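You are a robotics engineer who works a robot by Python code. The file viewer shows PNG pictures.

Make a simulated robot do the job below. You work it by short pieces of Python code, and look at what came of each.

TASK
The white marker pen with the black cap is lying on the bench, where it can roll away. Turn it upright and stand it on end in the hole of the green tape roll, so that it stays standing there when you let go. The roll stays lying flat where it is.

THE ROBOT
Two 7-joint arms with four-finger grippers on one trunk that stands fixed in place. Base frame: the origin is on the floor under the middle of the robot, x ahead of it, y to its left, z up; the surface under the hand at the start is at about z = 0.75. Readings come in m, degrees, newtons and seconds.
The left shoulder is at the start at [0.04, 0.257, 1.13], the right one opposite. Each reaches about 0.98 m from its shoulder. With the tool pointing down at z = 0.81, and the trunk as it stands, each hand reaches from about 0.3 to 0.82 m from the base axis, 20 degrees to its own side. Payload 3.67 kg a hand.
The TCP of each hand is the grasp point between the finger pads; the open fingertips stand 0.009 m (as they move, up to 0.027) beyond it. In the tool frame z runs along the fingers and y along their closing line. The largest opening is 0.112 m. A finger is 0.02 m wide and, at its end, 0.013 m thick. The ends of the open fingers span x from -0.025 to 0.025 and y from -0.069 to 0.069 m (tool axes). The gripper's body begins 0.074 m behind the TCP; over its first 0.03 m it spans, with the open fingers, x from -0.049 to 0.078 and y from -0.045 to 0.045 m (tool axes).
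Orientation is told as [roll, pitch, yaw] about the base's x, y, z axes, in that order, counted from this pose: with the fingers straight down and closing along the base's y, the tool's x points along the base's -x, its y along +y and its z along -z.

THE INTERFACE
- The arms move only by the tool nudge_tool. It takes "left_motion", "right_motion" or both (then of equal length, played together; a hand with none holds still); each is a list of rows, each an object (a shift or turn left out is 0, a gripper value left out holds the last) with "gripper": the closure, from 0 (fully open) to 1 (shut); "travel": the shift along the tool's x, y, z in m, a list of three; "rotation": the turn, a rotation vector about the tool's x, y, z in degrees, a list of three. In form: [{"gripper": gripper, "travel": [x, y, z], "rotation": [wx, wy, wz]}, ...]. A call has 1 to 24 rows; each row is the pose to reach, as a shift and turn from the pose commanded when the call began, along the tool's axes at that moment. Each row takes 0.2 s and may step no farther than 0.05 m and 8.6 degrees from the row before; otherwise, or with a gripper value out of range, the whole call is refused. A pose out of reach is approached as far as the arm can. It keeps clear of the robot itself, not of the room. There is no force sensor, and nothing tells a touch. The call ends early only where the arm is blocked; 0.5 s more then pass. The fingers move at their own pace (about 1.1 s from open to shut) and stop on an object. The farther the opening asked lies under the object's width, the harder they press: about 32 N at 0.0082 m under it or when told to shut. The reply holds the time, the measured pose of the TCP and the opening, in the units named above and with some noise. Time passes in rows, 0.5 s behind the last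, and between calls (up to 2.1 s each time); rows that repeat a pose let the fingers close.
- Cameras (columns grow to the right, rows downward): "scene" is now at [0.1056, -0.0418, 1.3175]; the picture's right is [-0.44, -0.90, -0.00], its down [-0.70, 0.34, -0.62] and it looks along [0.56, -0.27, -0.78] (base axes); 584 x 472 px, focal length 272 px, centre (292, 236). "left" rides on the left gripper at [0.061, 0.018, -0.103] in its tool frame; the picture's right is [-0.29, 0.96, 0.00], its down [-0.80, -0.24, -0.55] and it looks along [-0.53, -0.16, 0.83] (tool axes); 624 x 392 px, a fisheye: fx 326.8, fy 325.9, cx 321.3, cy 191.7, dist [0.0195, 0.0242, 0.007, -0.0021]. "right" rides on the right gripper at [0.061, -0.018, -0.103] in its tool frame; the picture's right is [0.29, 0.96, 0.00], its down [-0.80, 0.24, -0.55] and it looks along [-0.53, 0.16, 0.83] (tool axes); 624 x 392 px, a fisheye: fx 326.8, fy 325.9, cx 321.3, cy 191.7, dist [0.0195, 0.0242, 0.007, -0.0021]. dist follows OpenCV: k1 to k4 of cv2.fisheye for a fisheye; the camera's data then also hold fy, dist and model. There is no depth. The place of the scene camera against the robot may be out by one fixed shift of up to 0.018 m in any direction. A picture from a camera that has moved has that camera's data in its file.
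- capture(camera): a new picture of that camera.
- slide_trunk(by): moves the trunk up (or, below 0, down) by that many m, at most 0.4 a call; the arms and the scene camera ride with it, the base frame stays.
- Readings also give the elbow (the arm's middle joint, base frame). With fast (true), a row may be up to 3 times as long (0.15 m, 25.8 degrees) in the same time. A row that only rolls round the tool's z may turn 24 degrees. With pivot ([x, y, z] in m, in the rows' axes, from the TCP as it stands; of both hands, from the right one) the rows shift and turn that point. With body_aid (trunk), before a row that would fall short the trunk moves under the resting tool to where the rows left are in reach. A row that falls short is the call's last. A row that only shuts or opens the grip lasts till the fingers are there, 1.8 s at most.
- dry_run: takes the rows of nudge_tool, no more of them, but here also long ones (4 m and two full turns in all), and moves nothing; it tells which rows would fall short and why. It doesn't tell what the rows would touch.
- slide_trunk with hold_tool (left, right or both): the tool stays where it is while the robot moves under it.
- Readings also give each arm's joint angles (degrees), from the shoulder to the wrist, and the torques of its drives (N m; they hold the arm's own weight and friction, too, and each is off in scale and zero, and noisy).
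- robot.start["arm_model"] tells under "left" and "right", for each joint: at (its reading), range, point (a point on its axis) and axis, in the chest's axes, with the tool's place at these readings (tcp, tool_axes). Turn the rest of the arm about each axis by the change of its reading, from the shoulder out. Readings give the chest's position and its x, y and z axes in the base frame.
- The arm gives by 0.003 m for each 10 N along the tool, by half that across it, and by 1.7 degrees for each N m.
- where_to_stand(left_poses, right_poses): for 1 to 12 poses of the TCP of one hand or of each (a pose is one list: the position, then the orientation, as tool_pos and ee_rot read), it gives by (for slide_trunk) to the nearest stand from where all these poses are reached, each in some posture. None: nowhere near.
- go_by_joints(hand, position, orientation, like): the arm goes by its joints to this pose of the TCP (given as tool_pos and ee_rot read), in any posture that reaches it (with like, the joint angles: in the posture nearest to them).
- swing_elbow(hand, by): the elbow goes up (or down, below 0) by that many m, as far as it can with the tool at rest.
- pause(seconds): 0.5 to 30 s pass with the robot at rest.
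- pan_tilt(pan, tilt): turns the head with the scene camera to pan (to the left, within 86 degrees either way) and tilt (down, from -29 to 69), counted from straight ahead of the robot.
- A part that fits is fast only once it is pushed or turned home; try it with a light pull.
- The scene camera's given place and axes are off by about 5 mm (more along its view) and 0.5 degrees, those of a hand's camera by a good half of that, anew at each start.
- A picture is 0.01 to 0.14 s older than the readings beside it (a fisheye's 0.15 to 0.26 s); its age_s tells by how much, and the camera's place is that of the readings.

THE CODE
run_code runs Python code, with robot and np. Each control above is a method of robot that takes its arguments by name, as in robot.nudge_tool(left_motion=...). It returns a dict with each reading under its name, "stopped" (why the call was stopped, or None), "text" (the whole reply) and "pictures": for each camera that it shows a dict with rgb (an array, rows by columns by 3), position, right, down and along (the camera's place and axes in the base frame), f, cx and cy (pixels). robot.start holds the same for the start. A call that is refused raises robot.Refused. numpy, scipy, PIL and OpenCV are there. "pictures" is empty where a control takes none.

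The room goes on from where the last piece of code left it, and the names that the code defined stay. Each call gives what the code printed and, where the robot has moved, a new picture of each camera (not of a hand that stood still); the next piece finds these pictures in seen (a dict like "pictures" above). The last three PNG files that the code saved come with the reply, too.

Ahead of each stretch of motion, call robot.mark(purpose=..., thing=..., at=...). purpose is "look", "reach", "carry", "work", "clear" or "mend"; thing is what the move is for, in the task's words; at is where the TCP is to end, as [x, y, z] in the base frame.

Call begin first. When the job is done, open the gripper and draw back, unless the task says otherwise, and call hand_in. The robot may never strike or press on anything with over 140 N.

Request:
begin()

```text
The code runs in /workdir/runs/start0.
clock: 0.0
left_tool_pos: [0.5079, -0.0151, 0.9928]
left_ee_rot: [0.1, 0.2, 0.1]
left_grip_width: 0.1121
left_joint angles: [78.0, 18.3, -65.1, 98.1, 80.7, -112.0, 75.4]
left_joint torques: [25.04, 0.21, 10.93, 2.0, 0.01, 0.02, 0.0]
left_elbow: [0.3726, 0.337, 1.0703]
right_tool_pos: [0.4601, -0.5319, 1.087]
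right_ee_rot: [0.0, 0.0, 0.0]
right_grip_width: 0.112
right_joint angles: [3.3, 107.7, 9.3, 100.9, 109.9, -98.4, 13.3]
right_joint torques: [16.03, 18.07, 17.36, -3.78, 0.0, -0.04, -0.01]
right_elbow: [0.063, -0.5902, 1.2437]
trunk travel left (down, up): [-0.25, 0.264]
chest position: [0.0042, -0.0019, 1.1292]
chest axes: [[1.0, 0.0002, -0.0041], [-0.0002, 1.0, 0.0021], [0.0041, -0.0021, 1.0]]
head pan, tilt: [-26.0, 51.3]
at 0 s; pictures: scene, right, left
```

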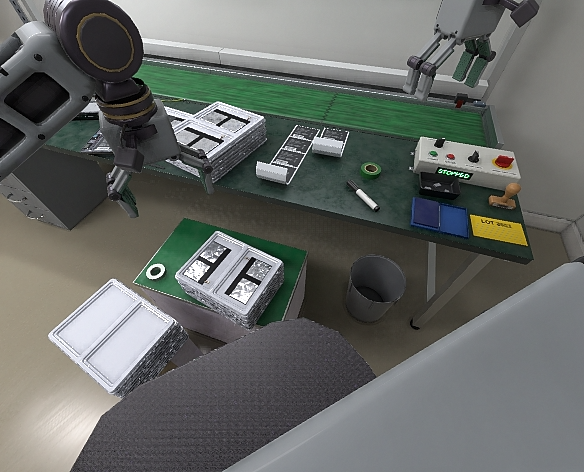

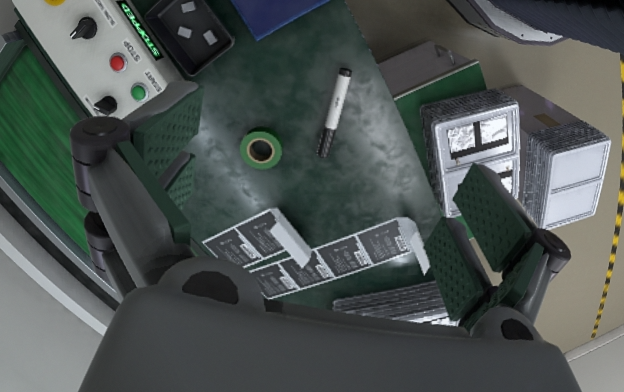

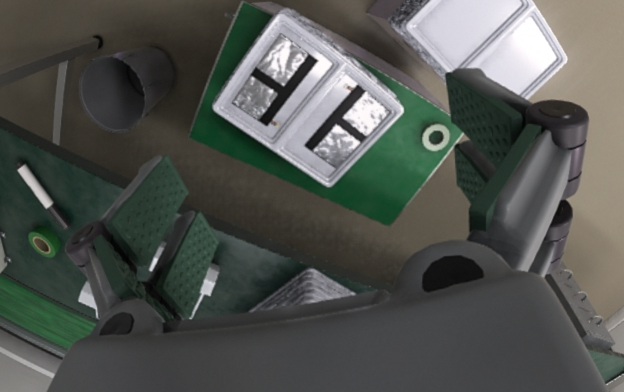

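```python
import numpy as np, cv2
from PIL import Image
S=robot.start
print(S.keys())
for k,p in S['pictures'].items():
    print(k,{a:(b if a!='rgb' else b.shape) for a,b in p.items()})
print(S['arm_model'])
def crop(p,box,s,name):
    im=Image.fromarray(p['rgb']).crop(box); im=im.resize((im.width*s,im.height*s),Image.BICUBIC); im.save(name)
crop(S['pictures']['scene'],(320,130,440,230),8,'a.png')
crop(S['pictures']['right'],(220,50,380,190),6,'b.png')
crop(S['pictures']['left'],(0,140,110,280),7,'c.png')
```

```text
dict_keys(['stopped', 'text', 'clock', 'left_tool_pos', 'left_ee_rot', 'left_grip_width', 'left_joint angles', 'left_joint torques', 'left_elbow', 'right_tool_pos', 'right_ee_rot', 'right_grip_width', 'right_joint angles', 'right_joint torques', 'right_elbow', 'trunk travel left (down, up)', 'chest position', 'chest axes', 'head pan, tilt', 'pictures', 'arm_model'])
scene {'position': array([ 0.1056, -0.0418,  1.3175]), 'right': array([-4.387e-01, -8.986e-01, -1.000e-04]), 'down': array([-0.7039,  0.3437, -0.6216]), 'along': array([ 0.5586, -0.2727, -0.7833]), 'f': 271.7, 'cx': 292.0, 'cy': 236.0, 'age_s': 0.114, 'rgb': (472, 584, 3)}
right {'position': array([ 0.401 , -0.5482,  1.1911]), 'right': array([-2.895e-01,  9.572e-01,  6.000e-04]), 'down': array([0.7971, 0.2408, 0.5539]), 'along': array([ 0.53  ,  0.1608, -0.8326]), 'f': 326.8, 'cx': 321.3, 'cy': 191.7, 'fy': 325.9, 'dist': array([ 0.0195,  0.0242,  0.007 , -0.0021]), 'model': 'fisheye', 'age_s': 0.217, 'rgb': (392, 624, 3)}
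left {'position': array([0.4463, 0.0034, 1.0961]), 'right': array([ 2.862e-01,  9.582e-01, -5.000e-04]), 'down': array([ 0.7994, -0.2385,  0.5516]), 'along': array([ 0.5284, -0.1583, -0.8341]), 'f': 326.8, 'cx': 321.3, 'cy': 191.7, 'fy': 325.9, 'dist': array([ 0.0195,  0.0242,  0.007 , -0.0021]), 'model': 'fisheye', 'age_s': 0.217, 'rgb': (392, 624, 3)}
{'left': {'at': [77.96, 18.34, -65.12, 98.05, 80.71, -112.0, 75.41], 'range': [[-66.0, 170.0], [-23.0, 147.0], [-147.0, 147.0], [2.0, 144.0], [-164.0, 164.0], [-115.0, 115.0], [-172.0, 172.0]], 'point': [[0.0354, 0.1834, 0.0007], [0.0354, 0.2589, 0.0005], [0.1333, 0.292, -0.02], [0.3738, 0.3415, -0.0565], [0.4348, 0.2331, -0.0126], [0.4977, -0.0103, 0.0903], [0.4981, -0.0105, 0.0353]], 'axis': [[0.0, -1.0, 0.0021], [0.2046, 0.002, 0.9788], [-0.9291, -0.3142, 0.1949], [-0.0561, -0.4013, -0.9142], [-0.2317, 0.8959, -0.379], [-0.9675, -0.2529, -0.0062], [-0.0072, 0.003, 1.0]], 'slides': [False, False, False, False, False, False, False], 'tcp': [0.4993, -0.011, -0.1312], 'tool_axes': [[-1.0, -0.0011, -0.0072], [-0.001, 1.0, -0.003], [0.0072, -0.003, -1.0]]}, 'right': {'at': [3.28, 107.7, 9.27, 100.91, 109.86, -98.37, 13.3], 'range': [[-66.0, 170.0], [-23.0, 147.0], [-147.0, 147.0], [2.0, 144.0], [-164.0, 164.0], [-115.0, 115.0], [-172.0, 172.0]], 'point': [[0.0354, -0.1787, 0.0014], [0.0354, -0.2542, 0.0016], [0.0334, -0.3546, 0.0338], [0.0604, -0.5872, 0.1159], [0.1887, -0.5879, 0.1463], [0.4499, -0.5258, 0.1875], [0.4503, -0.526, 0.1325]], 'axis': [[0.0, -1.0, 0.0021], [-0.9981, -0.0001, -0.0613], [-0.0186, -0.952, 0.3054], [-0.2184, 0.302, 0.928], [0.9616, 0.2286, 0.1519], [0.2306, -0.973, 0.0049], [0.0074, -0.0033, -1.0]], 'slides': [False, False, False, False, False, False, False], 'tcp': [0.4516, -0.5265, -0.034], 'tool_axes':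 [[-1.0, -0.0007, -0.0074], [-0.0006, 1.0, -0.0033], [0.0074, -0.0033, -1.0]]}}
at 0 s; pictures: a.png, b.png, c.png
```

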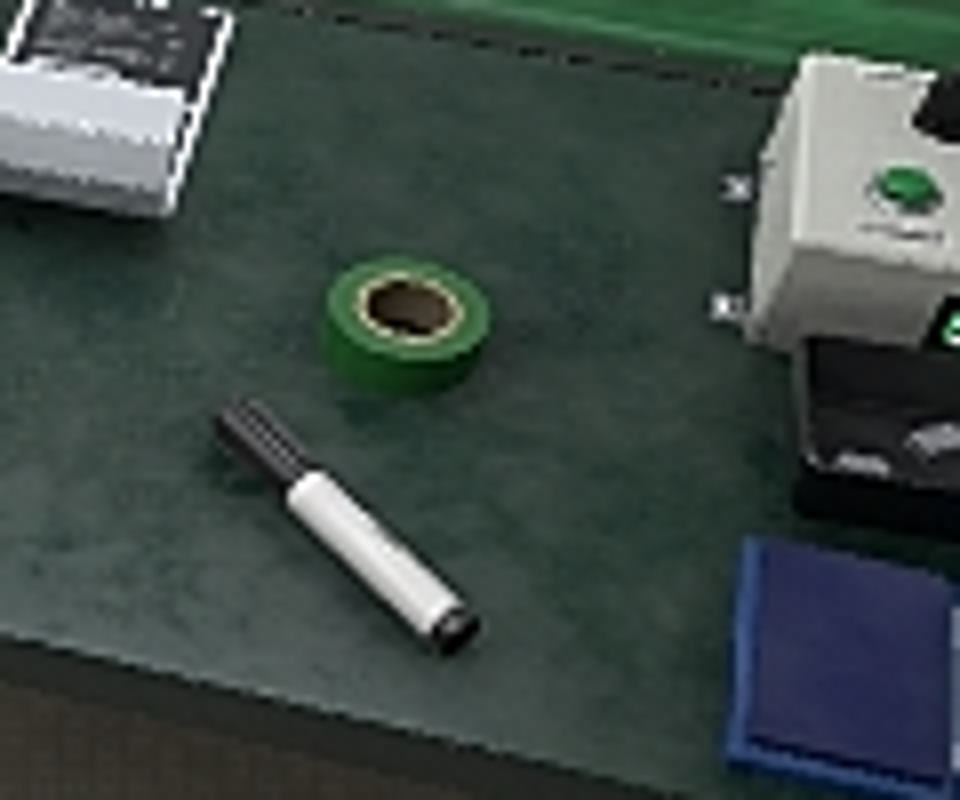

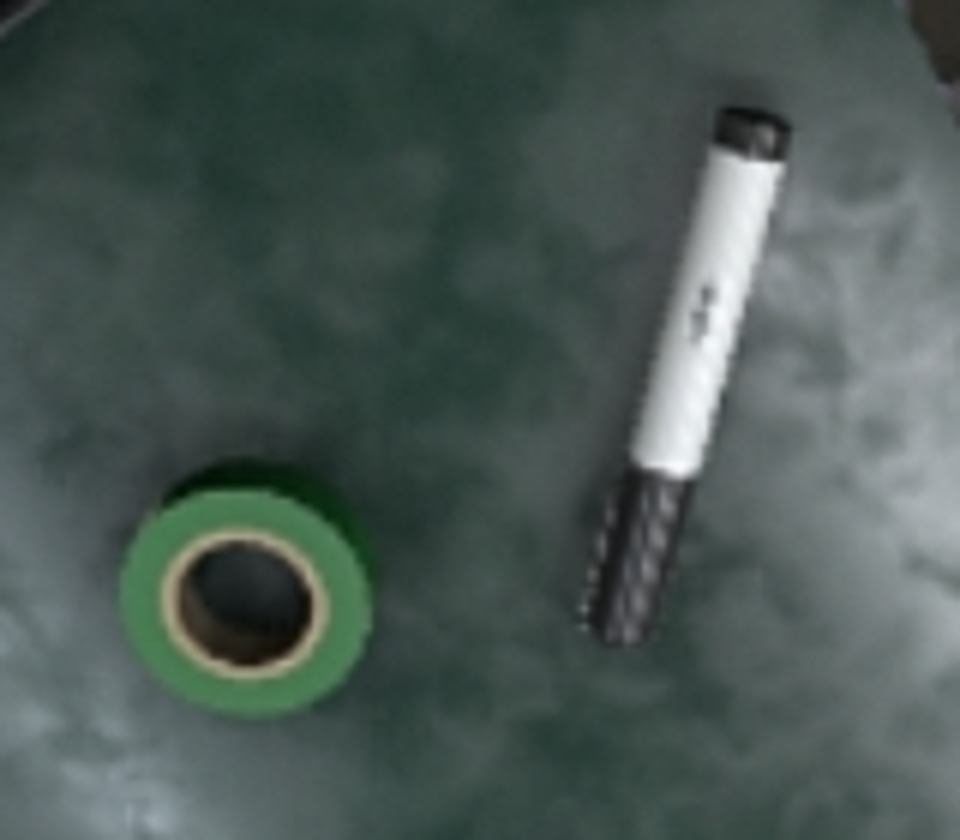

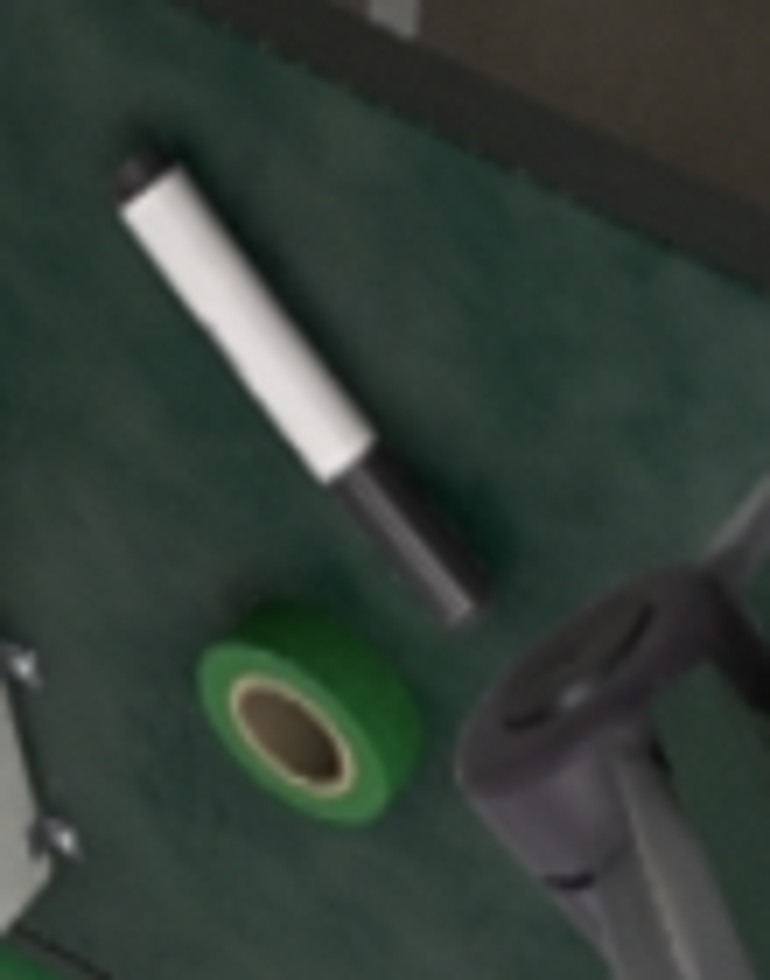

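```python
def ray(p,u,v):
    if p.get('model')=='fisheye':
        K=np.array([[p['f'],0,p['cx']],[0,p['fy'],p['cy']],[0,0,1.]])
        x,y=cv2.fisheye.undistortPoints(np.array([[[u,v]]],float),K,np.array(p['dist'],float))[0,0]
    else:
        x=(u-p['cx'])/p['f'];y=(v-p['cy'])/p['f']
    d=x*np.array(p['right'])+y*np.array(p['down'])+np.array(p['along'])
    return np.array(p['position']),d/np.linalg.norm(d)
def proj(p,X):
    X=np.atleast_2d(X)-np.array(p['position'])
    c=np.stack([X@p['right'],X@p['down'],X@p['along']],1)
    if p.get('model')=='fisheye':
        r=np.hypot(c[:,0],c[:,1]);th=np.arctan2(r,c[:,2]);k=p['dist']
        td=th*(1+k[0]*th**2+k[1]*th**4+k[2]*th**6+k[3]*th**8)
        return np.stack([p['cx']+p['f']*td*c[:,0]/r,p['cy']+p['fy']*td*c[:,1]/r],1)
    return np.stack([p['cx']+p['f']*c[:,0]/c[:,2],p['cy']+p['f']*c[:,1]/c[:,2]],1)
def tri(rs):
    A=np.zeros((3,3));b=np.zeros(3)
    for o,d in rs:
        M=np.eye(3)-np.outer(d,d);A+=M;b+=M@o
    X=np.linalg.solve(A,b)
    return X,[round(float(np.linalg.norm(np.cross(X-o,d))),4) for o,d in rs]
def onz(r,z):
    o,d=r;return o+d*(z-o[2])/d[2]
P=S['pictures']
def rs(X,Y):return ray(P['scene'],320+X/8-.5,130+Y/8-.5)
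def rr(X,Y):return ray(P['right'],220+X/6-.5,50+Y/6-.5)
def rl(X,Y):return ray(P['left'],0+X/7-.5,140+Y/7-.5)
np.set_printoptions(precision=4,suppress=True)
pts={'roll':[rs(408,307),rr(246,603),rl(293,735)],
'capjoin':[rs(303,485),rr(665,470),rl(350,460)],
'endjoin':[rs(445,617),rr(747,153),rl(150,188)],
'captip':[rs(232,412),rr(620,640),rl(468,610)],
'end':[rs(460,635),rr(755,112),rl(132,162)]}
for k,v in pts.items():
    print(k,tri(v),tri(v[1:]),tri(v[:2]))
for z in (.75,.76,.77,.78):
    print(z,[onz(r,z) for r in pts['roll']])
z=.775
for a,b in [((120,595),(373,610)),((178,600),(315,605))]:
    print(np.linalg.norm(onz(rr(*a),z)-onz(rr(*b),z)))
print(np.linalg.norm(onz(rr(710,150),.76)-onz(rr(785,165),.76)),np.linalg.norm(onz(rr(633,460),.76)-onz(rr(702,472),.76)))
```

```text
roll (array([ 0.6207, -0.5704,  0.7778]), [0.0059, 0.0013, 0.0061]) (array([ 0.6195, -0.5719,  0.7738]), [0.003, 0.003]) (array([ 0.6221, -0.5705,  0.7811]), [0.0029, 0.0029])
capjoin (array([ 0.5626, -0.4837,  0.7678]), [0.005, 0.0024, 0.0065]) (array([ 0.5612, -0.4851,  0.7648]), [0.004, 0.004]) (array([ 0.5661, -0.4846,  0.7685]), [0.002, 0.002])
endjoin (array([ 0.4855, -0.4896,  0.7665]), [0.0043, 0.0022, 0.0061]) (array([ 0.4841, -0.4903,  0.7631]), [0.0038, 0.0038]) (array([ 0.4881, -0.4906,  0.7683]), [0.0013, 0.0013])
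captip (array([ 0.6078, -0.4813,  0.7689]), [0.005, 0.0021, 0.0066]) (array([ 0.6066, -0.4823,  0.7658]), [0.0041, 0.0041]) (array([ 0.6107, -0.482 ,  0.7705]), [0.0018, 0.0018])
end (array([ 0.4774, -0.4906,  0.7651]), [0.0039, 0.0016, 0.0048]) (array([ 0.476 , -0.4915,  0.7622]), [0.0027, 0.0027]) (array([ 0.4794, -0.4914,  0.7667]), [0.0016, 0.0016])
0.75 [array([ 0.6558, -0.6012,  0.75  ]), array([ 0.6356, -0.5733,  0.75  ]), array([ 0.6287, -0.6118,  0.75  ])]
0.76 [array([ 0.6461, -0.5913,  0.76  ]), array([ 0.6302, -0.5727,  0.76  ]), array([ 0.6234, -0.594 ,  0.76  ])]
0.77 [array([ 0.6364, -0.5815,  0.77  ]), array([ 0.6249, -0.5722,  0.77  ]), array([ 0.6182, -0.5762,  0.77  ])]
0.78 [array([ 0.6267, -0.5716,  0.78  ]), array([ 0.6196, -0.5716,  0.78  ]), array([ 0.6129, -0.5584,  0.78  ])]
0.061426957707517146
0.033251194400635134
0.017001886313214497 0.016607939315927824
at 0 s; pictures: none, as the robot has not moved
```

```python
from scipy.spatial.transform import Rotation as Rot, Slerp
R0=np.diag([-1.,1,-1])
def Rm(e): return Rot.from_euler('xyz',e,degrees=True).as_matrix()@R0
def eul(R): return Rot.from_matrix(R@R0.T).as_euler('xyz',degrees=True)
cmd={'p':np.array(S['right_tool_pos']),'R':Rm(S['right_ee_rot'])}
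def rows_for(poses,grips=None,base=None):
    b=base or cmd
    out=[]
    for i,(p,R) in enumerate(poses):
        r={'travel':[float(x) for x in b['R'].T@(np.array(p)-b['p'])],'rotation':[float(x) for x in Rot.from_matrix(b['R'].T@R).as_rotvec(degrees=True)]}
        if grips is not None and grips[i] is not None: r['gripper']=float(grips[i])
        out.append(r)
    return out
for a in (20,25,30):
    poses=[((0.585,-0.483,0.86),Rm([0,a,4])),((0.55,-0.485,0.788),Rm([0,a,4])),((0.55,-0.485,0.86),Rm([0,a-10,4])),((0.59,-0.565,0.88),Rm([0,a-90,-10])),((0.594,-0.567,0.825),Rm([0,a-90,-10])),((0.50,-0.55,0.89),Rm([0,a-90,-10]))]
    r=robot.dry_run(right_motion=rows_for(poses))
    print(a,r['text'] if isinstance(r,dict) else r)
# bench outline and neighbours
for n,(u,v) in {'edge1':(320,209),'edge2':(410,230),'blue1':(413,197),'blue2':(411,225),'tray1':(420,193),'box':(414,172),'label':(341,157)}.items():
    print(n,onz(ray(P['scene'],u,v),0.757))
crop(S['pictures']['right'],(0,0,624,392),2,'a.png')
```

```text
20 every row is in reach
25 every row is in reach
30 right hand would fall short: row 1, 2 (row 1: joint 1, 2 at its end (1 is at the shoulder); short by 0.004 m and 1.0 degrees; another posture of the arm reaches the last pose; with body_aid the robot looks for a place from which the rows are in reach)
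edge1 [ 0.5587 -0.3521  0.757 ]
edge2 [ 0.385  -0.5302  0.757 ]
blue1 [ 0.4805 -0.625   0.757 ]
blue2 [ 0.3976 -0.5446  0.757 ]
tray1 [ 0.4847 -0.6559  0.757 ]
box [ 0.5697 -0.7081  0.757 ]
label [ 0.742  -0.5392  0.757 ]
at 0 s; pictures: scene, a.png
```

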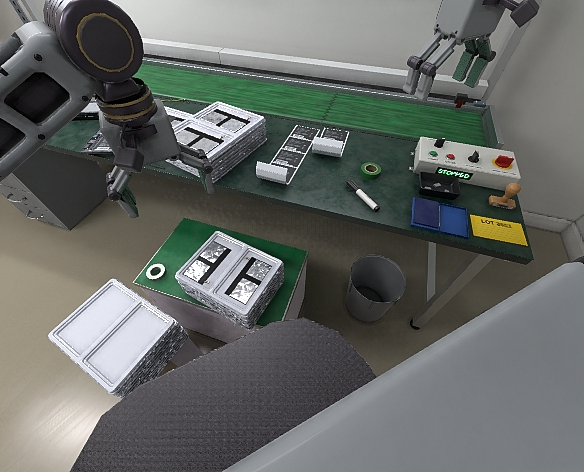

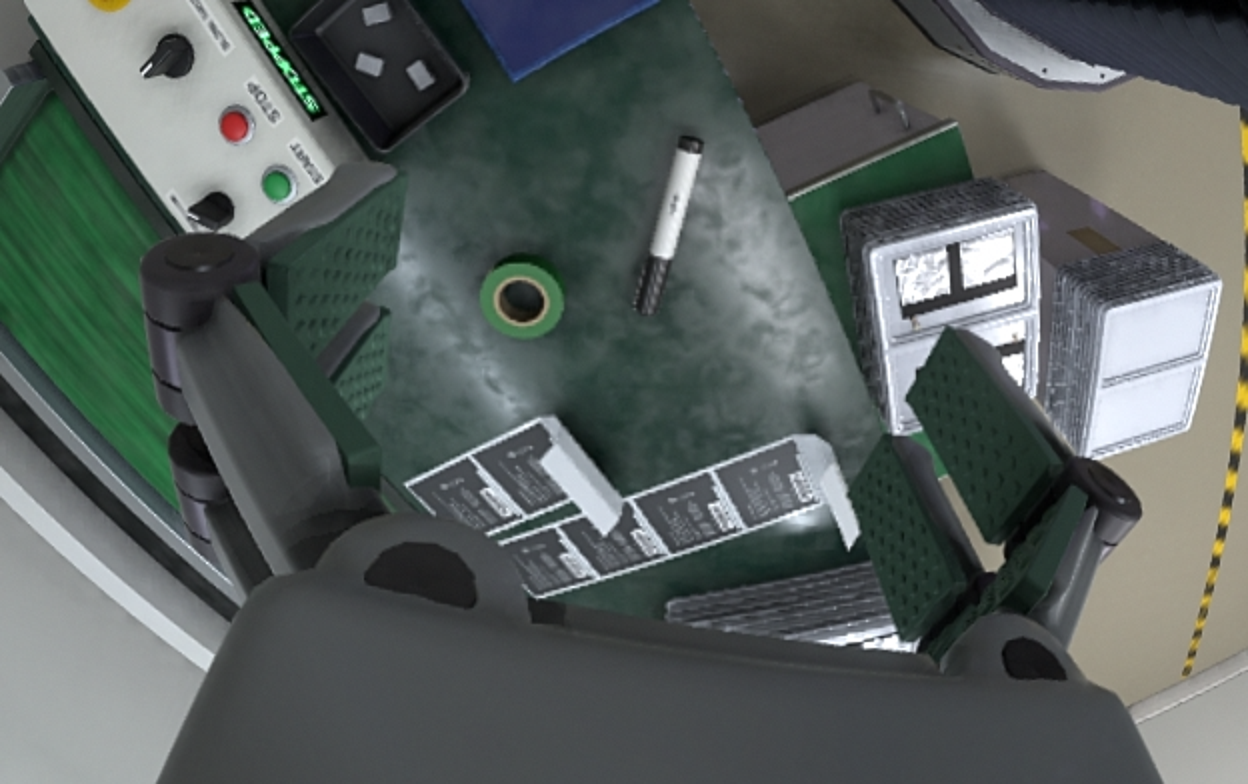

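```python
def ease(n):
    t=np.arange(1,n+1)/n
    return 0.5*(t*t*(3-2*t))+0.5*(0.5-0.5*np.cos(np.pi*t))
def line(p1,R1,n,p0=None,R0_=None):
    p0=cmd['p'] if p0 is None else np.array(p0); Ra=cmd['R'] if R0_ is None else R0_
    sl=Slerp([0,1],Rot.from_matrix([Ra,R1]))
    return [(p0+(np.array(p1)-p0)*s,sl(min(1,s)).as_matrix()) for s in ease(n)]
def show(r):
    print({k:r[k] for k in ('stopped','clock','right_tool_pos','right_ee_rot','right_grip_width','right_joint angles','right_joint torques','right_elbow','chest position')})
def go(poses,grips=None):
    r=robot.nudge_tool(right_motion=rows_for(poses,grips))
    cmd['p']=np.array(poses[-1][0]);cmd['R']=poses[-1][1]
    show(r); 
    if r['stopped'] or 'short' in r['text']: print(r['text'])
    return r
Rg=Rm([0,25,4]); pg=np.array([0.549,-0.4855,0.788])
pre=pg-0.07*Rg[:,2]
poses=line(pre,Rg,11); gr=list(np.linspace(0.05,0.55,11))
d=robot.dry_run(right_motion=rows_for(poses+[(pg,Rg)],gr+[None]));print(d['text'])
if 'every row' in d['text']:
    robot.mark(purpose='reach',thing='white marker pen',at=[float(x) for x in pre])
    r1=go(poses,gr)
```

```text
every row is in reach
{'stopped': None, 'clock': 3.5, 'right_tool_pos': [0.5787, -0.4826, 0.8538], 'right_ee_rot': [-0.1, 24.9, 3.9], 'right_grip_width': 0.0499, 'right_joint angles': [-63.7, 139.6, 27.8, 65.9, 130.4, -87.0, 0.0], 'right_joint torques': [33.16, 5.95, 10.3, -6.72, -0.05, -0.68, -0.09], 'right_elbow': [0.2997, -0.4759, 1.2267], 'chest position': [0.0064, -0.0011, 1.1285]}
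at 3 s; pictures: scene, right
```

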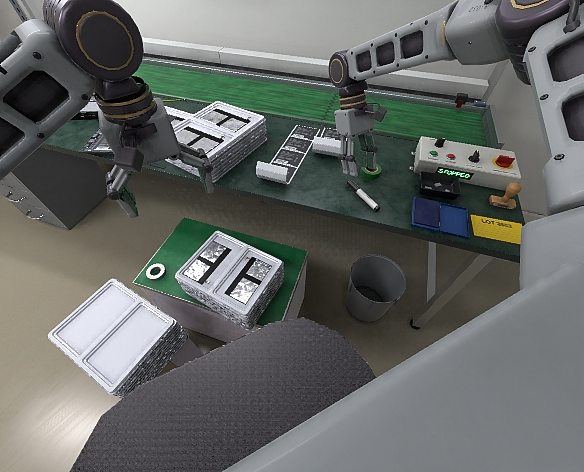

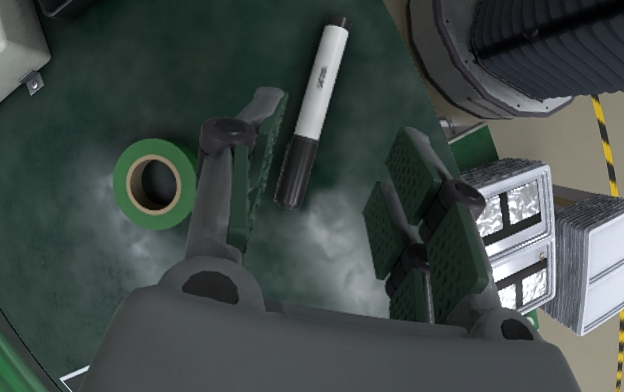

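```python
c1=robot.capture(camera='right'); p1=c1['pictures']['right']
print({a:b for a,b in p1.items() if a!='rgb'}); show(c1)
crop(p1,(250,0,390,220),5,'a.png')
crop(p1,(100,125,220,245),8,'b.png')
crop(p1,(190,70,500,330),4,'c.png')
```

```text
{'position': array([ 0.5676, -0.4999,  0.9728]), 'right': array([-0.3266,  0.9376,  0.1189]), 'down': array([0.9377, 0.3057, 0.165 ]), 'along': array([ 0.1183,  0.1654, -0.9791]), 'f': 326.8, 'cx': 321.3, 'cy': 191.7, 'fy': 325.9, 'dist': array([ 0.0195,  0.0242,  0.007 , -0.0021]), 'model': 'fisheye', 'age_s': 0.219}
Traceback (most recent call last):
  File "code5", line 2, in <module>
    print({a:b for a,b in p1.items() if a!='rgb'}); show(c1)
                                                    ~~~~^^^^
  File "code4", line 9, in show
    print({k:r[k] for k in ('stopped','clock','right_tool_pos','right_ee_rot','right_grip_width','right_joint angles','right_joint torques','right_elbow','chest position')})
             ~^^^
KeyError: 'clock'
at 3 s; pictures: none, as the robot has not moved
```

```python
print(c1.keys(), c1['text'])
crop(p1,(250,0,390,220),5,'a.png')
crop(p1,(100,125,220,245),8,'b.png')
crop(p1,(190,70,500,330),4,'c.png')
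```

```text
dict_keys(['stopped', 'text', 'taken', 'pictures']) taken
at 3 s; pictures: a.png, b.png, c.png
```

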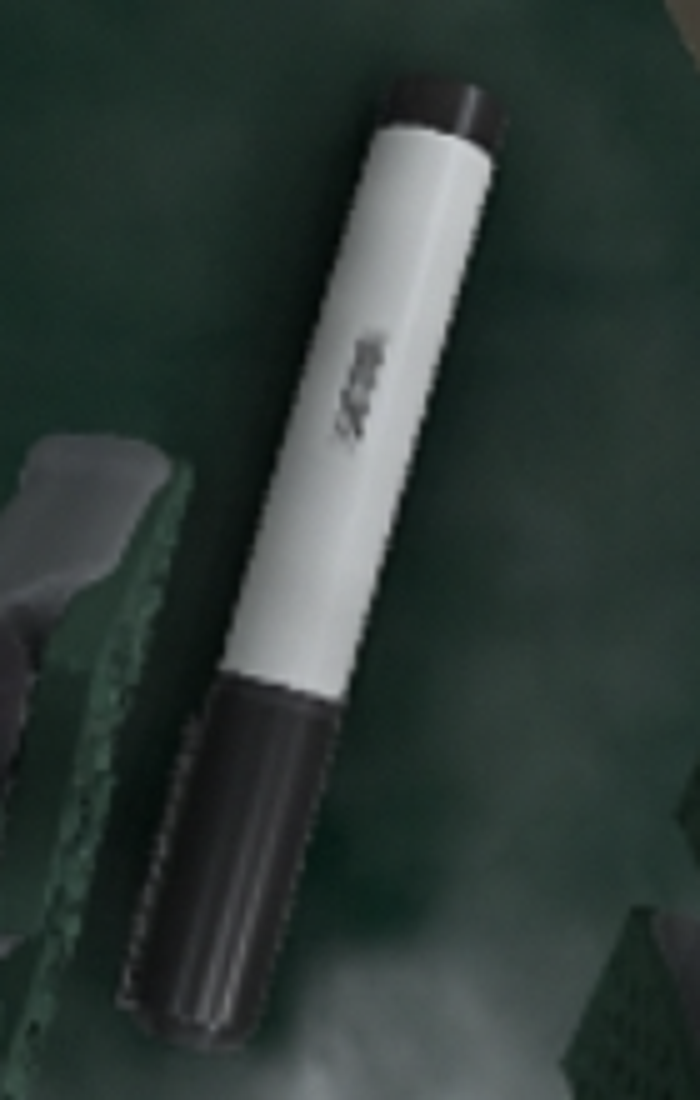

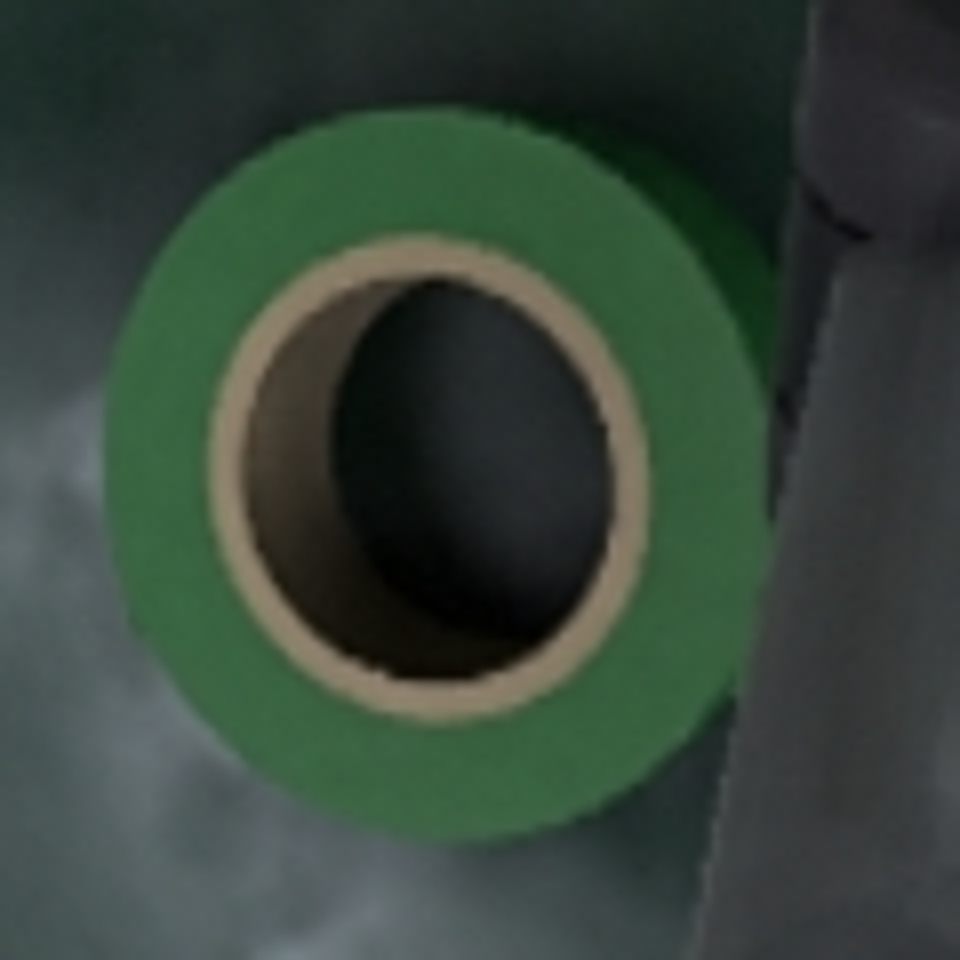

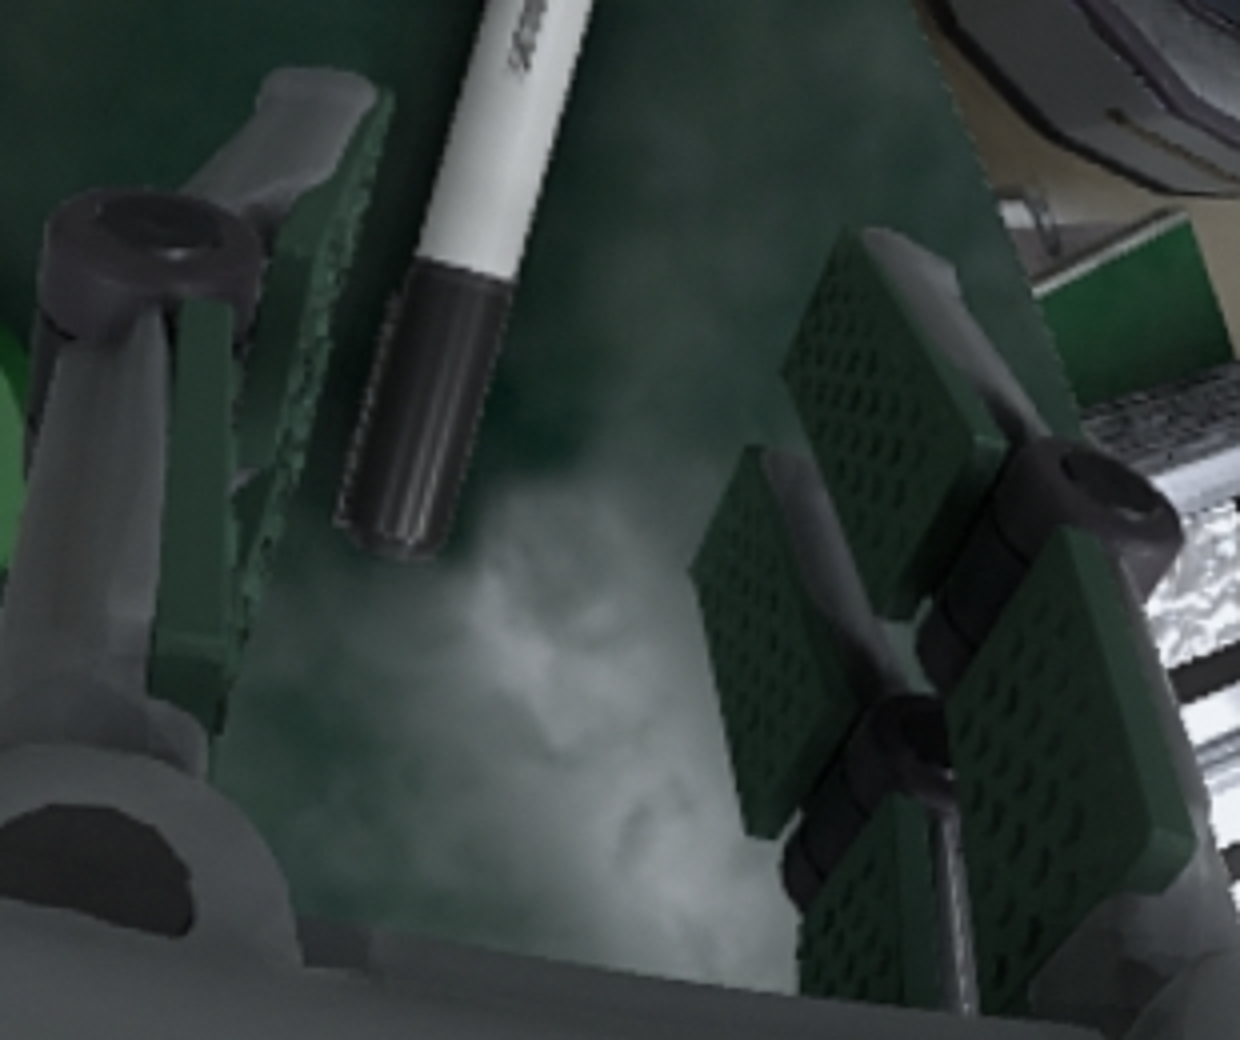

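```python
def ra(X,Y):return ray(p1,250+X/5-.5,Y/5-.5)
def rb(X,Y):return ray(p1,100+X/8-.5,125+Y/8-.5)
def rc(X,Y):return ray(p1,190+X/4-.5,70+Y/4-.5)
print('roll',tri([rr(246,603),rb(430,478)]))
print('capjoin',tri([rr(665,467),ra(282,687)]))
print('endjoin',tri([rr(747,155),ra(435,143)]))
for z in (.77,.775,.78):
    c=onz(rb(430,478),z)
    print(z,c,[round(np.linalg.norm(onz(rb(*q),z)-c),4) for q in [(104,450),(430,105),(768,480),(450,842),(247,460),(430,277),(613,490),(440,680)]])
for z in (.745,.75,.755,.76):
    c=onz(rb(430,478),.776)
    print('bottom',z,[round(np.linalg.norm((onz(rb(*q),z)-c)[:2]),4) for q in [(330,430),(352,335),(350,540),(420,615)]])
for z in (.755,.76,.765):
    A=[onz(ra(*q),z) for q in [(376,130),(494,160),(220,672),(347,700),(445,90),(190,1048)]]
    print(z,(A[0]+A[1])/2,(A[2]+A[3])/2,np.linalg.norm(A[0]-A[1]),np.linalg.norm(A[2]-A[3]),A[4],A[5])
# fingertip corners in tool frame, on the planes y=+-0.025
pt=np.array(r1['right_tool_pos']);Rt=Rm(r1['right_ee_rot'])
def intool(r,y):
    o=Rt.T@(r[0]-pt);d=Rt.T@r[1];return o+d*(y-o[1])/d[1]
for q in [(845,232),(782,372),(748,448),(692,570),(975,440),(885,618)]:
    print(q,intool(rc(*q),0.025))
o=Rt.T@(p1['position']-pt);print(o)
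d=Rt.T@rc(392,92)[1];print(o+d*(0.025-o[0])/d[0])
d=Rt.T@rc(845,232)[1];print(o+d*(0.025-o[0])/d[0])
```

```text
roll (array([ 0.6216, -0.5709,  0.7735]), [0.0016, 0.0016])
capjoin (array([ 0.5625, -0.4861,  0.7707]), [0.0, 0.0])
endjoin (array([ 0.4879, -0.4908,  0.7658]), [0.0001, 0.0001])
0.77 [ 0.6213 -0.5709  0.77  ] [np.float64(0.0304), np.float64(0.03), np.float64(0.0291), np.float64(0.0305), np.float64(0.0167), np.float64(0.0163), np.float64(0.016), np.float64(0.0167)]
0.775 [ 0.62   -0.5692  0.775 ] [np.float64(0.0297), np.float64(0.0293), np.float64(0.0283), np.float64(0.0297), np.float64(0.0163), np.float64(0.0159), np.float64(0.0156), np.float64(0.0163)]
0.78 [ 0.6186 -0.5674  0.78  ] [np.float64(0.0289), np.float64(0.0285), np.float64(0.0276), np.float64(0.029), np.float64(0.0159), np.float64(0.0155), np.float64(0.0152), np.float64(0.0159)]
bottom 0.745 [np.float64(0.0228), np.float64(0.0218), np.float64(0.0237), np.float64(0.0226)]
bottom 0.75 [np.float64(0.0205), np.float64(0.02), np.float64(0.0213), np.float64(0.0205)]
bottom 0.755 [np.float64(0.0182), np.float64(0.0183), np.float64(0.0189), np.float64(0.0184)]
bottom 0.76 [np.float64(0.016), np.float64(0.0167), np.float64(0.0165), np.float64(0.0164)]
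0.755 [ 0.484  -0.4903  0.755 ] [ 0.5619 -0.4849  0.755 ] 0.016653255788201947 0.017350243905813634 [ 0.4757 -0.4917  0.755 ] [ 0.6125 -0.4812  0.755 ]
0.76 [ 0.4859 -0.4906  0.76  ] [ 0.5621 -0.4853  0.76  ] 0.016270949640630736 0.016951937112750816 [ 0.4778 -0.4919  0.76  ] [ 0.6115 -0.4816  0.76  ]
0.765 [ 0.4878 -0.4908  0.765 ] [ 0.5622 -0.4856  0.765 ] 0.015888643493059535 0.016553630319688106 [ 0.4799 -0.4921  0.765 ] [ 0.6104 -0.4821  0.765 ]
(845, 232) [0.026 0.025 0.01 ]
(782, 372) [0.0101 0.025  0.0103]
(748, 448) [0.0008 0.025  0.0102]
(692, 570) [-0.0155  0.025   0.0101]
(975, 440) [ 0.0275  0.025  -0.03  ]
(885, 618) [ 0.0124  0.025  -0.0311]
[ 0.0612 -0.0167 -0.1028]
[ 0.025  -0.019   0.0152]
[0.025  0.0262 0.0133]
at 3 s; pictures: none, as the robot has not moved
```

```python
def cropg(p,box,s,name,g=0.6):
    a=(255*(p['rgb']/255.)**g).astype(np.uint8)
    im=Image.fromarray(a).crop(box); im=im.resize((im.width*s,im.height*s),Image.BICUBIC); im.save(name)
cropg(P['right'],(410,150,560,340),6,'a.png')
cropg(P['right'],(110,70,230,260),6,'b.png')
cropg(p1,(350,115,480,295),7,'c.png')
```

```text
at 3 s; pictures: a.png, b.png, c.png
```

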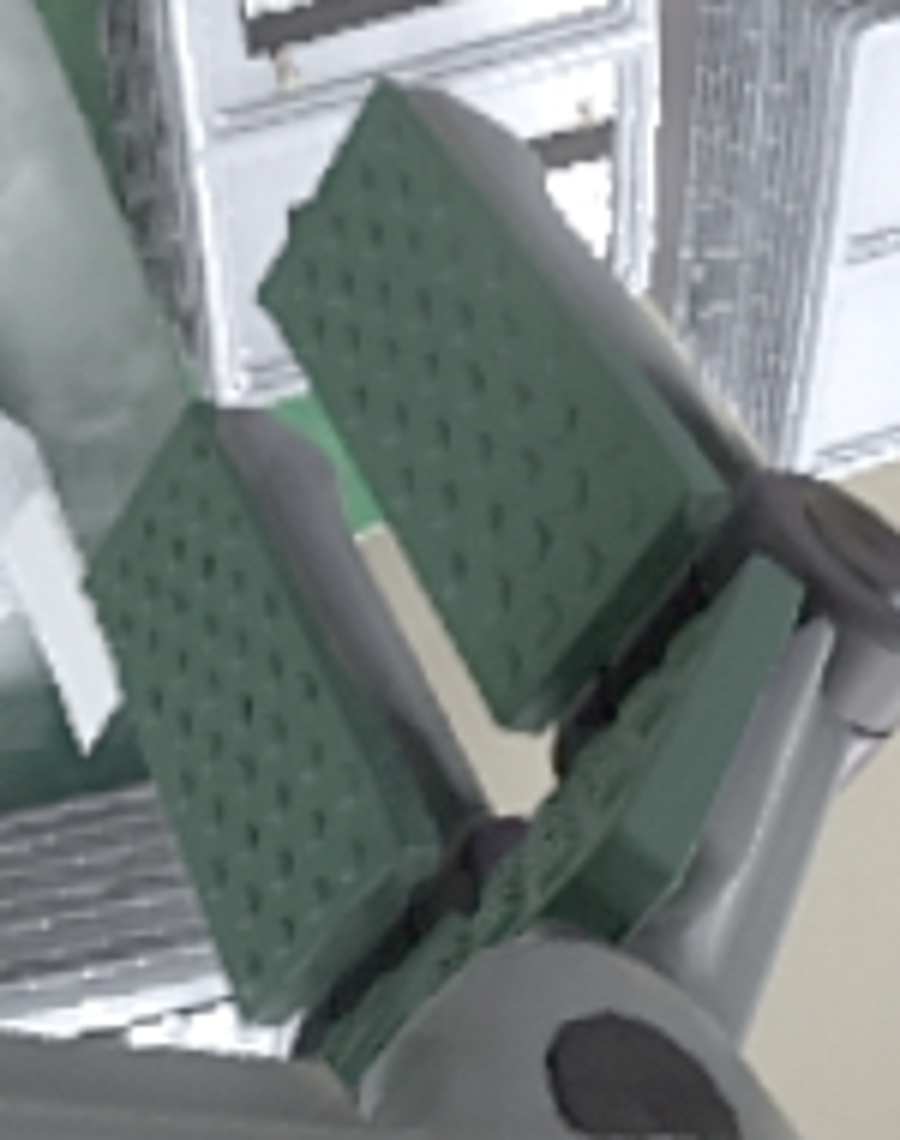

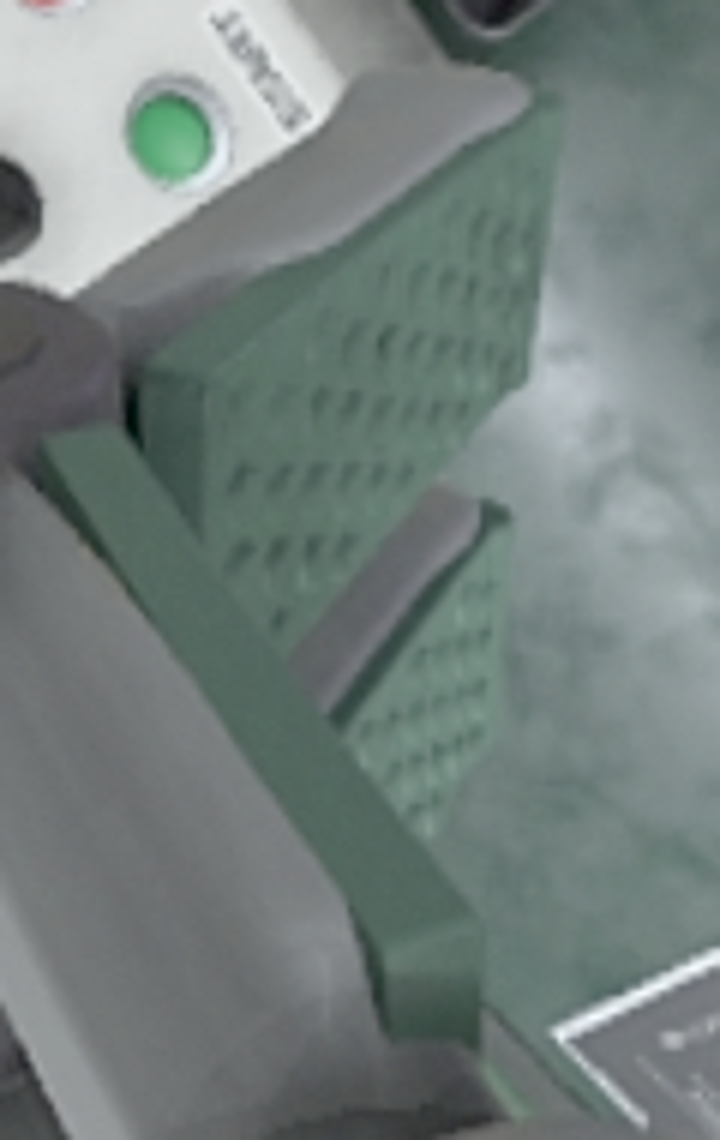

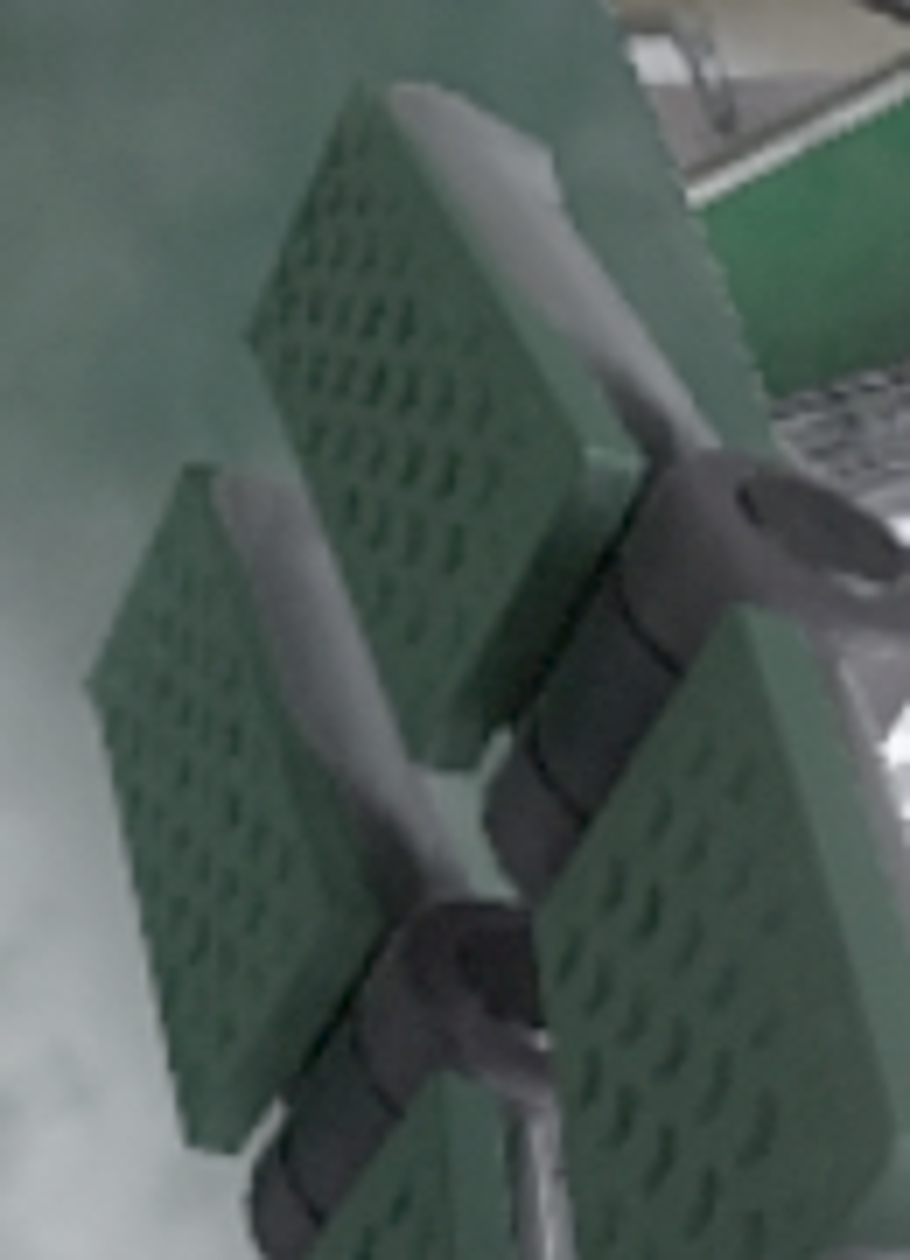

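```python
from scipy.optimize import least_squares
def px(box,s,X,Y): return np.array([box[0]+X/s-.5,box[1]+Y/s-.5])
# nominal camera in the tool frame
def cam_in_tool(p,pos,rot):
    Rt=Rm(rot);return Rt.T@(p['position']-np.array(pos)),Rt.T@np.stack([p['right'],p['down'],p['along']],1)
o0,C0=cam_in_tool(P['right'],S['right_tool_pos'],S['right_ee_rot']);o1,C1=cam_in_tool(p1,r1['right_tool_pos'],r1['right_ee_rot'])
print(o0,o1,C0,C1)
Cn=Rot.from_matrix([C0,C1]).mean().as_matrix();on=np.array([.061,-.018,-.103])
def toolcam(x):
    C=Rot.from_rotvec(x[3:6]).as_matrix()@Cn
    q=dict(p1);q.update(position=on+x[:3],right=C[:,0],down=C[:,1],along=C[:,2]);return q
A=(410,150);B=(110,70);Cc=(350,115)
# (view, side, xindex, tip/base, pixel)
obs=[(0,1,0,0,px(A,6,382,76)),(0,1,1,0,px(A,6,258,296)),(0,1,2,0,px(A,6,193,400)),(0,1,3,0,px(A,6,84,582)),
(0,1,0,1,px(A,6,690,497)),(0,1,1,1,px(A,6,503,725)),(0,1,2,1,px(A,6,403,850)),(0,1,3,1,px(A,6,250,1022)),
(0,-1,0,0,px(B,6,565,98)),(0,-1,1,0,px(B,6,527,380)),(0,-1,2,0,px(B,6,514,512)),(0,-1,3,0,px(B,6,492,748)),(0,-1,0,1,px(B,6,205,378)),
(1,1,0,0,px(Cc,7,358,85)),(1,1,1,0,px(Cc,7,245,338)),(1,1,2,0,px(Cc,7,187,467)),(1,1,3,0,px(Cc,7,84,685)),(1,1,0,1,px(Cc,7,585,452)),(1,1,1,1,px(Cc,7,425,765)),(1,1,3,1,px(Cc,7,188,1148)),
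(1,-1,0,0,px((250,0),5,194,462))]
W=[0.112,0.05]
def res(x,pr=True):
    q=toolcam(x);x1,x2,z0,z1,L,dw=x[6:12];xs=[x1,x2,-x2,-x1];out=[]
    for v,sd,xi,tb,u in obs:
        out+=list((proj(q,[xs[xi],sd*(W[v]/2+dw),[z0,z1][v]-tb*L])[0]-u)/0.6)
    if pr: out+=list(x[:3]/0.003)+list(x[3:6]/np.radians(.3))+[(z0-0.009)/0.001,dw/0.001]
    return np.array(out)
f=least_squares(res,[0,0,0,0,0,0,.025,.005,.009,.024,.045,0],x_scale=0.001)
print(f.x,np.degrees(f.x[3:6]));print(res(f.x,False).reshape(-1,2)*.6)
print(np.sqrt(np.diag(np.linalg.inv(f.jac.T@f.jac))))
```

```text
[ 0.0591 -0.0163 -0.1041] [ 0.0612 -0.0167 -0.1028] [[ 0.2895 -0.7971 -0.53  ]
 [ 0.9572  0.2408  0.1608]
 [-0.0006 -0.5539  0.8326]] [[ 0.2878 -0.798  -0.5295]
 [ 0.9576  0.2402  0.1584]
 [ 0.0008 -0.5527  0.8334]]
[ 0.0025 -0.0059 -0.0034 -0.0056  0.0137  0.0022  0.0246  0.0054  0.0094
  0.0265  0.0459  0.0009] [-0.3225  0.7822  0.1278]
[[-0.1124  0.4487]
 [ 0.5063 -0.6498]
 [ 0.5792  0.2442]
 [ 0.5553 -0.5174]
 [ 0.6582 -2.112 ]
 [ 0.3     1.1566]
 [ 0.5691  0.2163]
 [-0.6727  1.9661]
 [-0.8251 -0.1351]
 [-0.8108 -1.3223]
 [-1.2638 -0.0147]
 [-0.9688 -1.8933]
 [ 3.452   1.6589]
 [ 0.5322 -0.7165]
 [ 0.8407 -0.4006]
 [ 0.7478  0.0396]
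 [ 1.4699 -0.2115]
 [-0.8147 -0.3653]
 [-2.4188  0.0965]
 [-1.0518  1.2731]
 [-1.3557  0.6185]]
[0.0004 0.0004 0.0011 0.0023 0.0024 0.0016 0.0001 0.0001 0.001  0.001
 0.0003 0.0002]
at 3 s; pictures: none, as the robot has not moved
```

```python
def res(x,pr=True):
    q=toolcam(x);x1,x2,z0,z1,L,dw,t0,t1=x[6:14];xs=[x1,x2,-x2,-x1];out=[]
    for v,sd,xi,tb,u in obs:
        out+=list((proj(q,[xs[xi],sd*(W[v]/2+dw+tb*[t0,t1][v]),[z0,z1][v]-tb*L])[0]-u)/0.6)
    if pr: out+=list(x[:3]/0.003)+list(x[3:6]/np.radians(.3))+[(z0-0.009)/0.001,dw/0.001,(x1-.025)/.0005]
    return np.array(out)
f=least_squares(res,[0,0,0,0,0,0,.025,.005,.009,.024,.045,0,0,0],x_scale=0.001)
print(f.x,np.degrees(f.x[3:6]));print(res(f.x,False).reshape(-1,2).T*.6)
print(np.sqrt(np.diag(np.linalg.inv(f.jac.T@f.jac))))
xc=f.x.copy()
def corr(p,x=None):
    x=xc if x is None else x
    C=np.stack([p['right'],p['down'],p['along']],1);Rt=C@Cn.T
    C2=Rt@Rot.from_rotvec(x[3:6]).as_matrix()@Cn
    q=dict(p);q.update(position=p['position']+Rt@x[:3],right=C2[:,0],down=C2[:,1],along=C2[:,2]);return q
q0=corr(P['right']);q1=corr(p1)
def R0r(X,Y):return ray(q0,*px((220,50),6,X,Y))
def Ra(X,Y):return ray(q1,*px((250,0),5,X,Y))
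def Rb(X,Y):return ray(q1,*px((100,125),8,X,Y))
print('roll',tri([R0r(246,603),Rb(430,478)]),tri([R0r(246,603),Rb(430,478),pts['roll'][0],pts['roll'][2]]))
print('capjoin',tri([R0r(665,467),Ra(283,686)]),tri([R0r(665,467),Ra(283,686),pts['capjoin'][0],pts['capjoin'][2]]))
print('endjoin',tri([R0r(747,155),Ra(435,143)]),tri([R0r(747,155),Ra(435,143),pts['endjoin'][0],pts['endjoin'][2]]))
cropg(P['right'],(130,0,330,130),6,'a.png',.8)
cropg(p1,(0,0,130,130),7,'b.png',.8)
```

```text
[ 0.0042 -0.0051 -0.0019 -0.0005 -0.0017  0.003   0.0247  0.0053  0.0092
  0.0261  0.0439  0.0002  0.0019  0.0019] [-0.0273 -0.0955  0.1712]
[[-0.1777 -0.1021 -0.1662 -0.5202  0.689   0.1127  0.4831 -0.7864 -0.1343
   0.0513 -0.2813  0.1705 -0.0198  0.0904  0.0621 -0.0916  0.4503  0.7789
  -1.0667  0.2272  0.0877]
 [ 0.988   0.0921  0.8416  0.019  -1.7113  0.8336 -0.6772  0.457   0.3468
  -0.577   0.5428 -1.4157  0.449  -0.9341 -0.2671  0.1012 -0.0811  0.1119
  -0.0124  0.0732  0.8231]]
[0.0004 0.0005 0.0011 0.0027 0.003  0.0018 0.0002 0.0001 0.001  0.001
 0.0004 0.0003 0.0002 0.0002]
roll (array([ 0.6194, -0.577 ,  0.7744]), [0.001, 0.001]) (array([ 0.6211, -0.5752,  0.7747]), [0.0025, 0.0027, 0.0083, 0.0051])
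capjoin (array([ 0.56  , -0.4912,  0.7708]), [0.0001, 0.0001]) (array([ 0.5624, -0.4884,  0.7645]), [0.0018, 0.0035, 0.0081, 0.0053])
endjoin (array([ 0.4847, -0.4959,  0.7669]), [0.0001, 0.0001]) (array([ 0.4851, -0.4939,  0.7637]), [0.0015, 0.0025, 0.0065, 0.0056])
at 3 s; pictures: a.png, b.png
```

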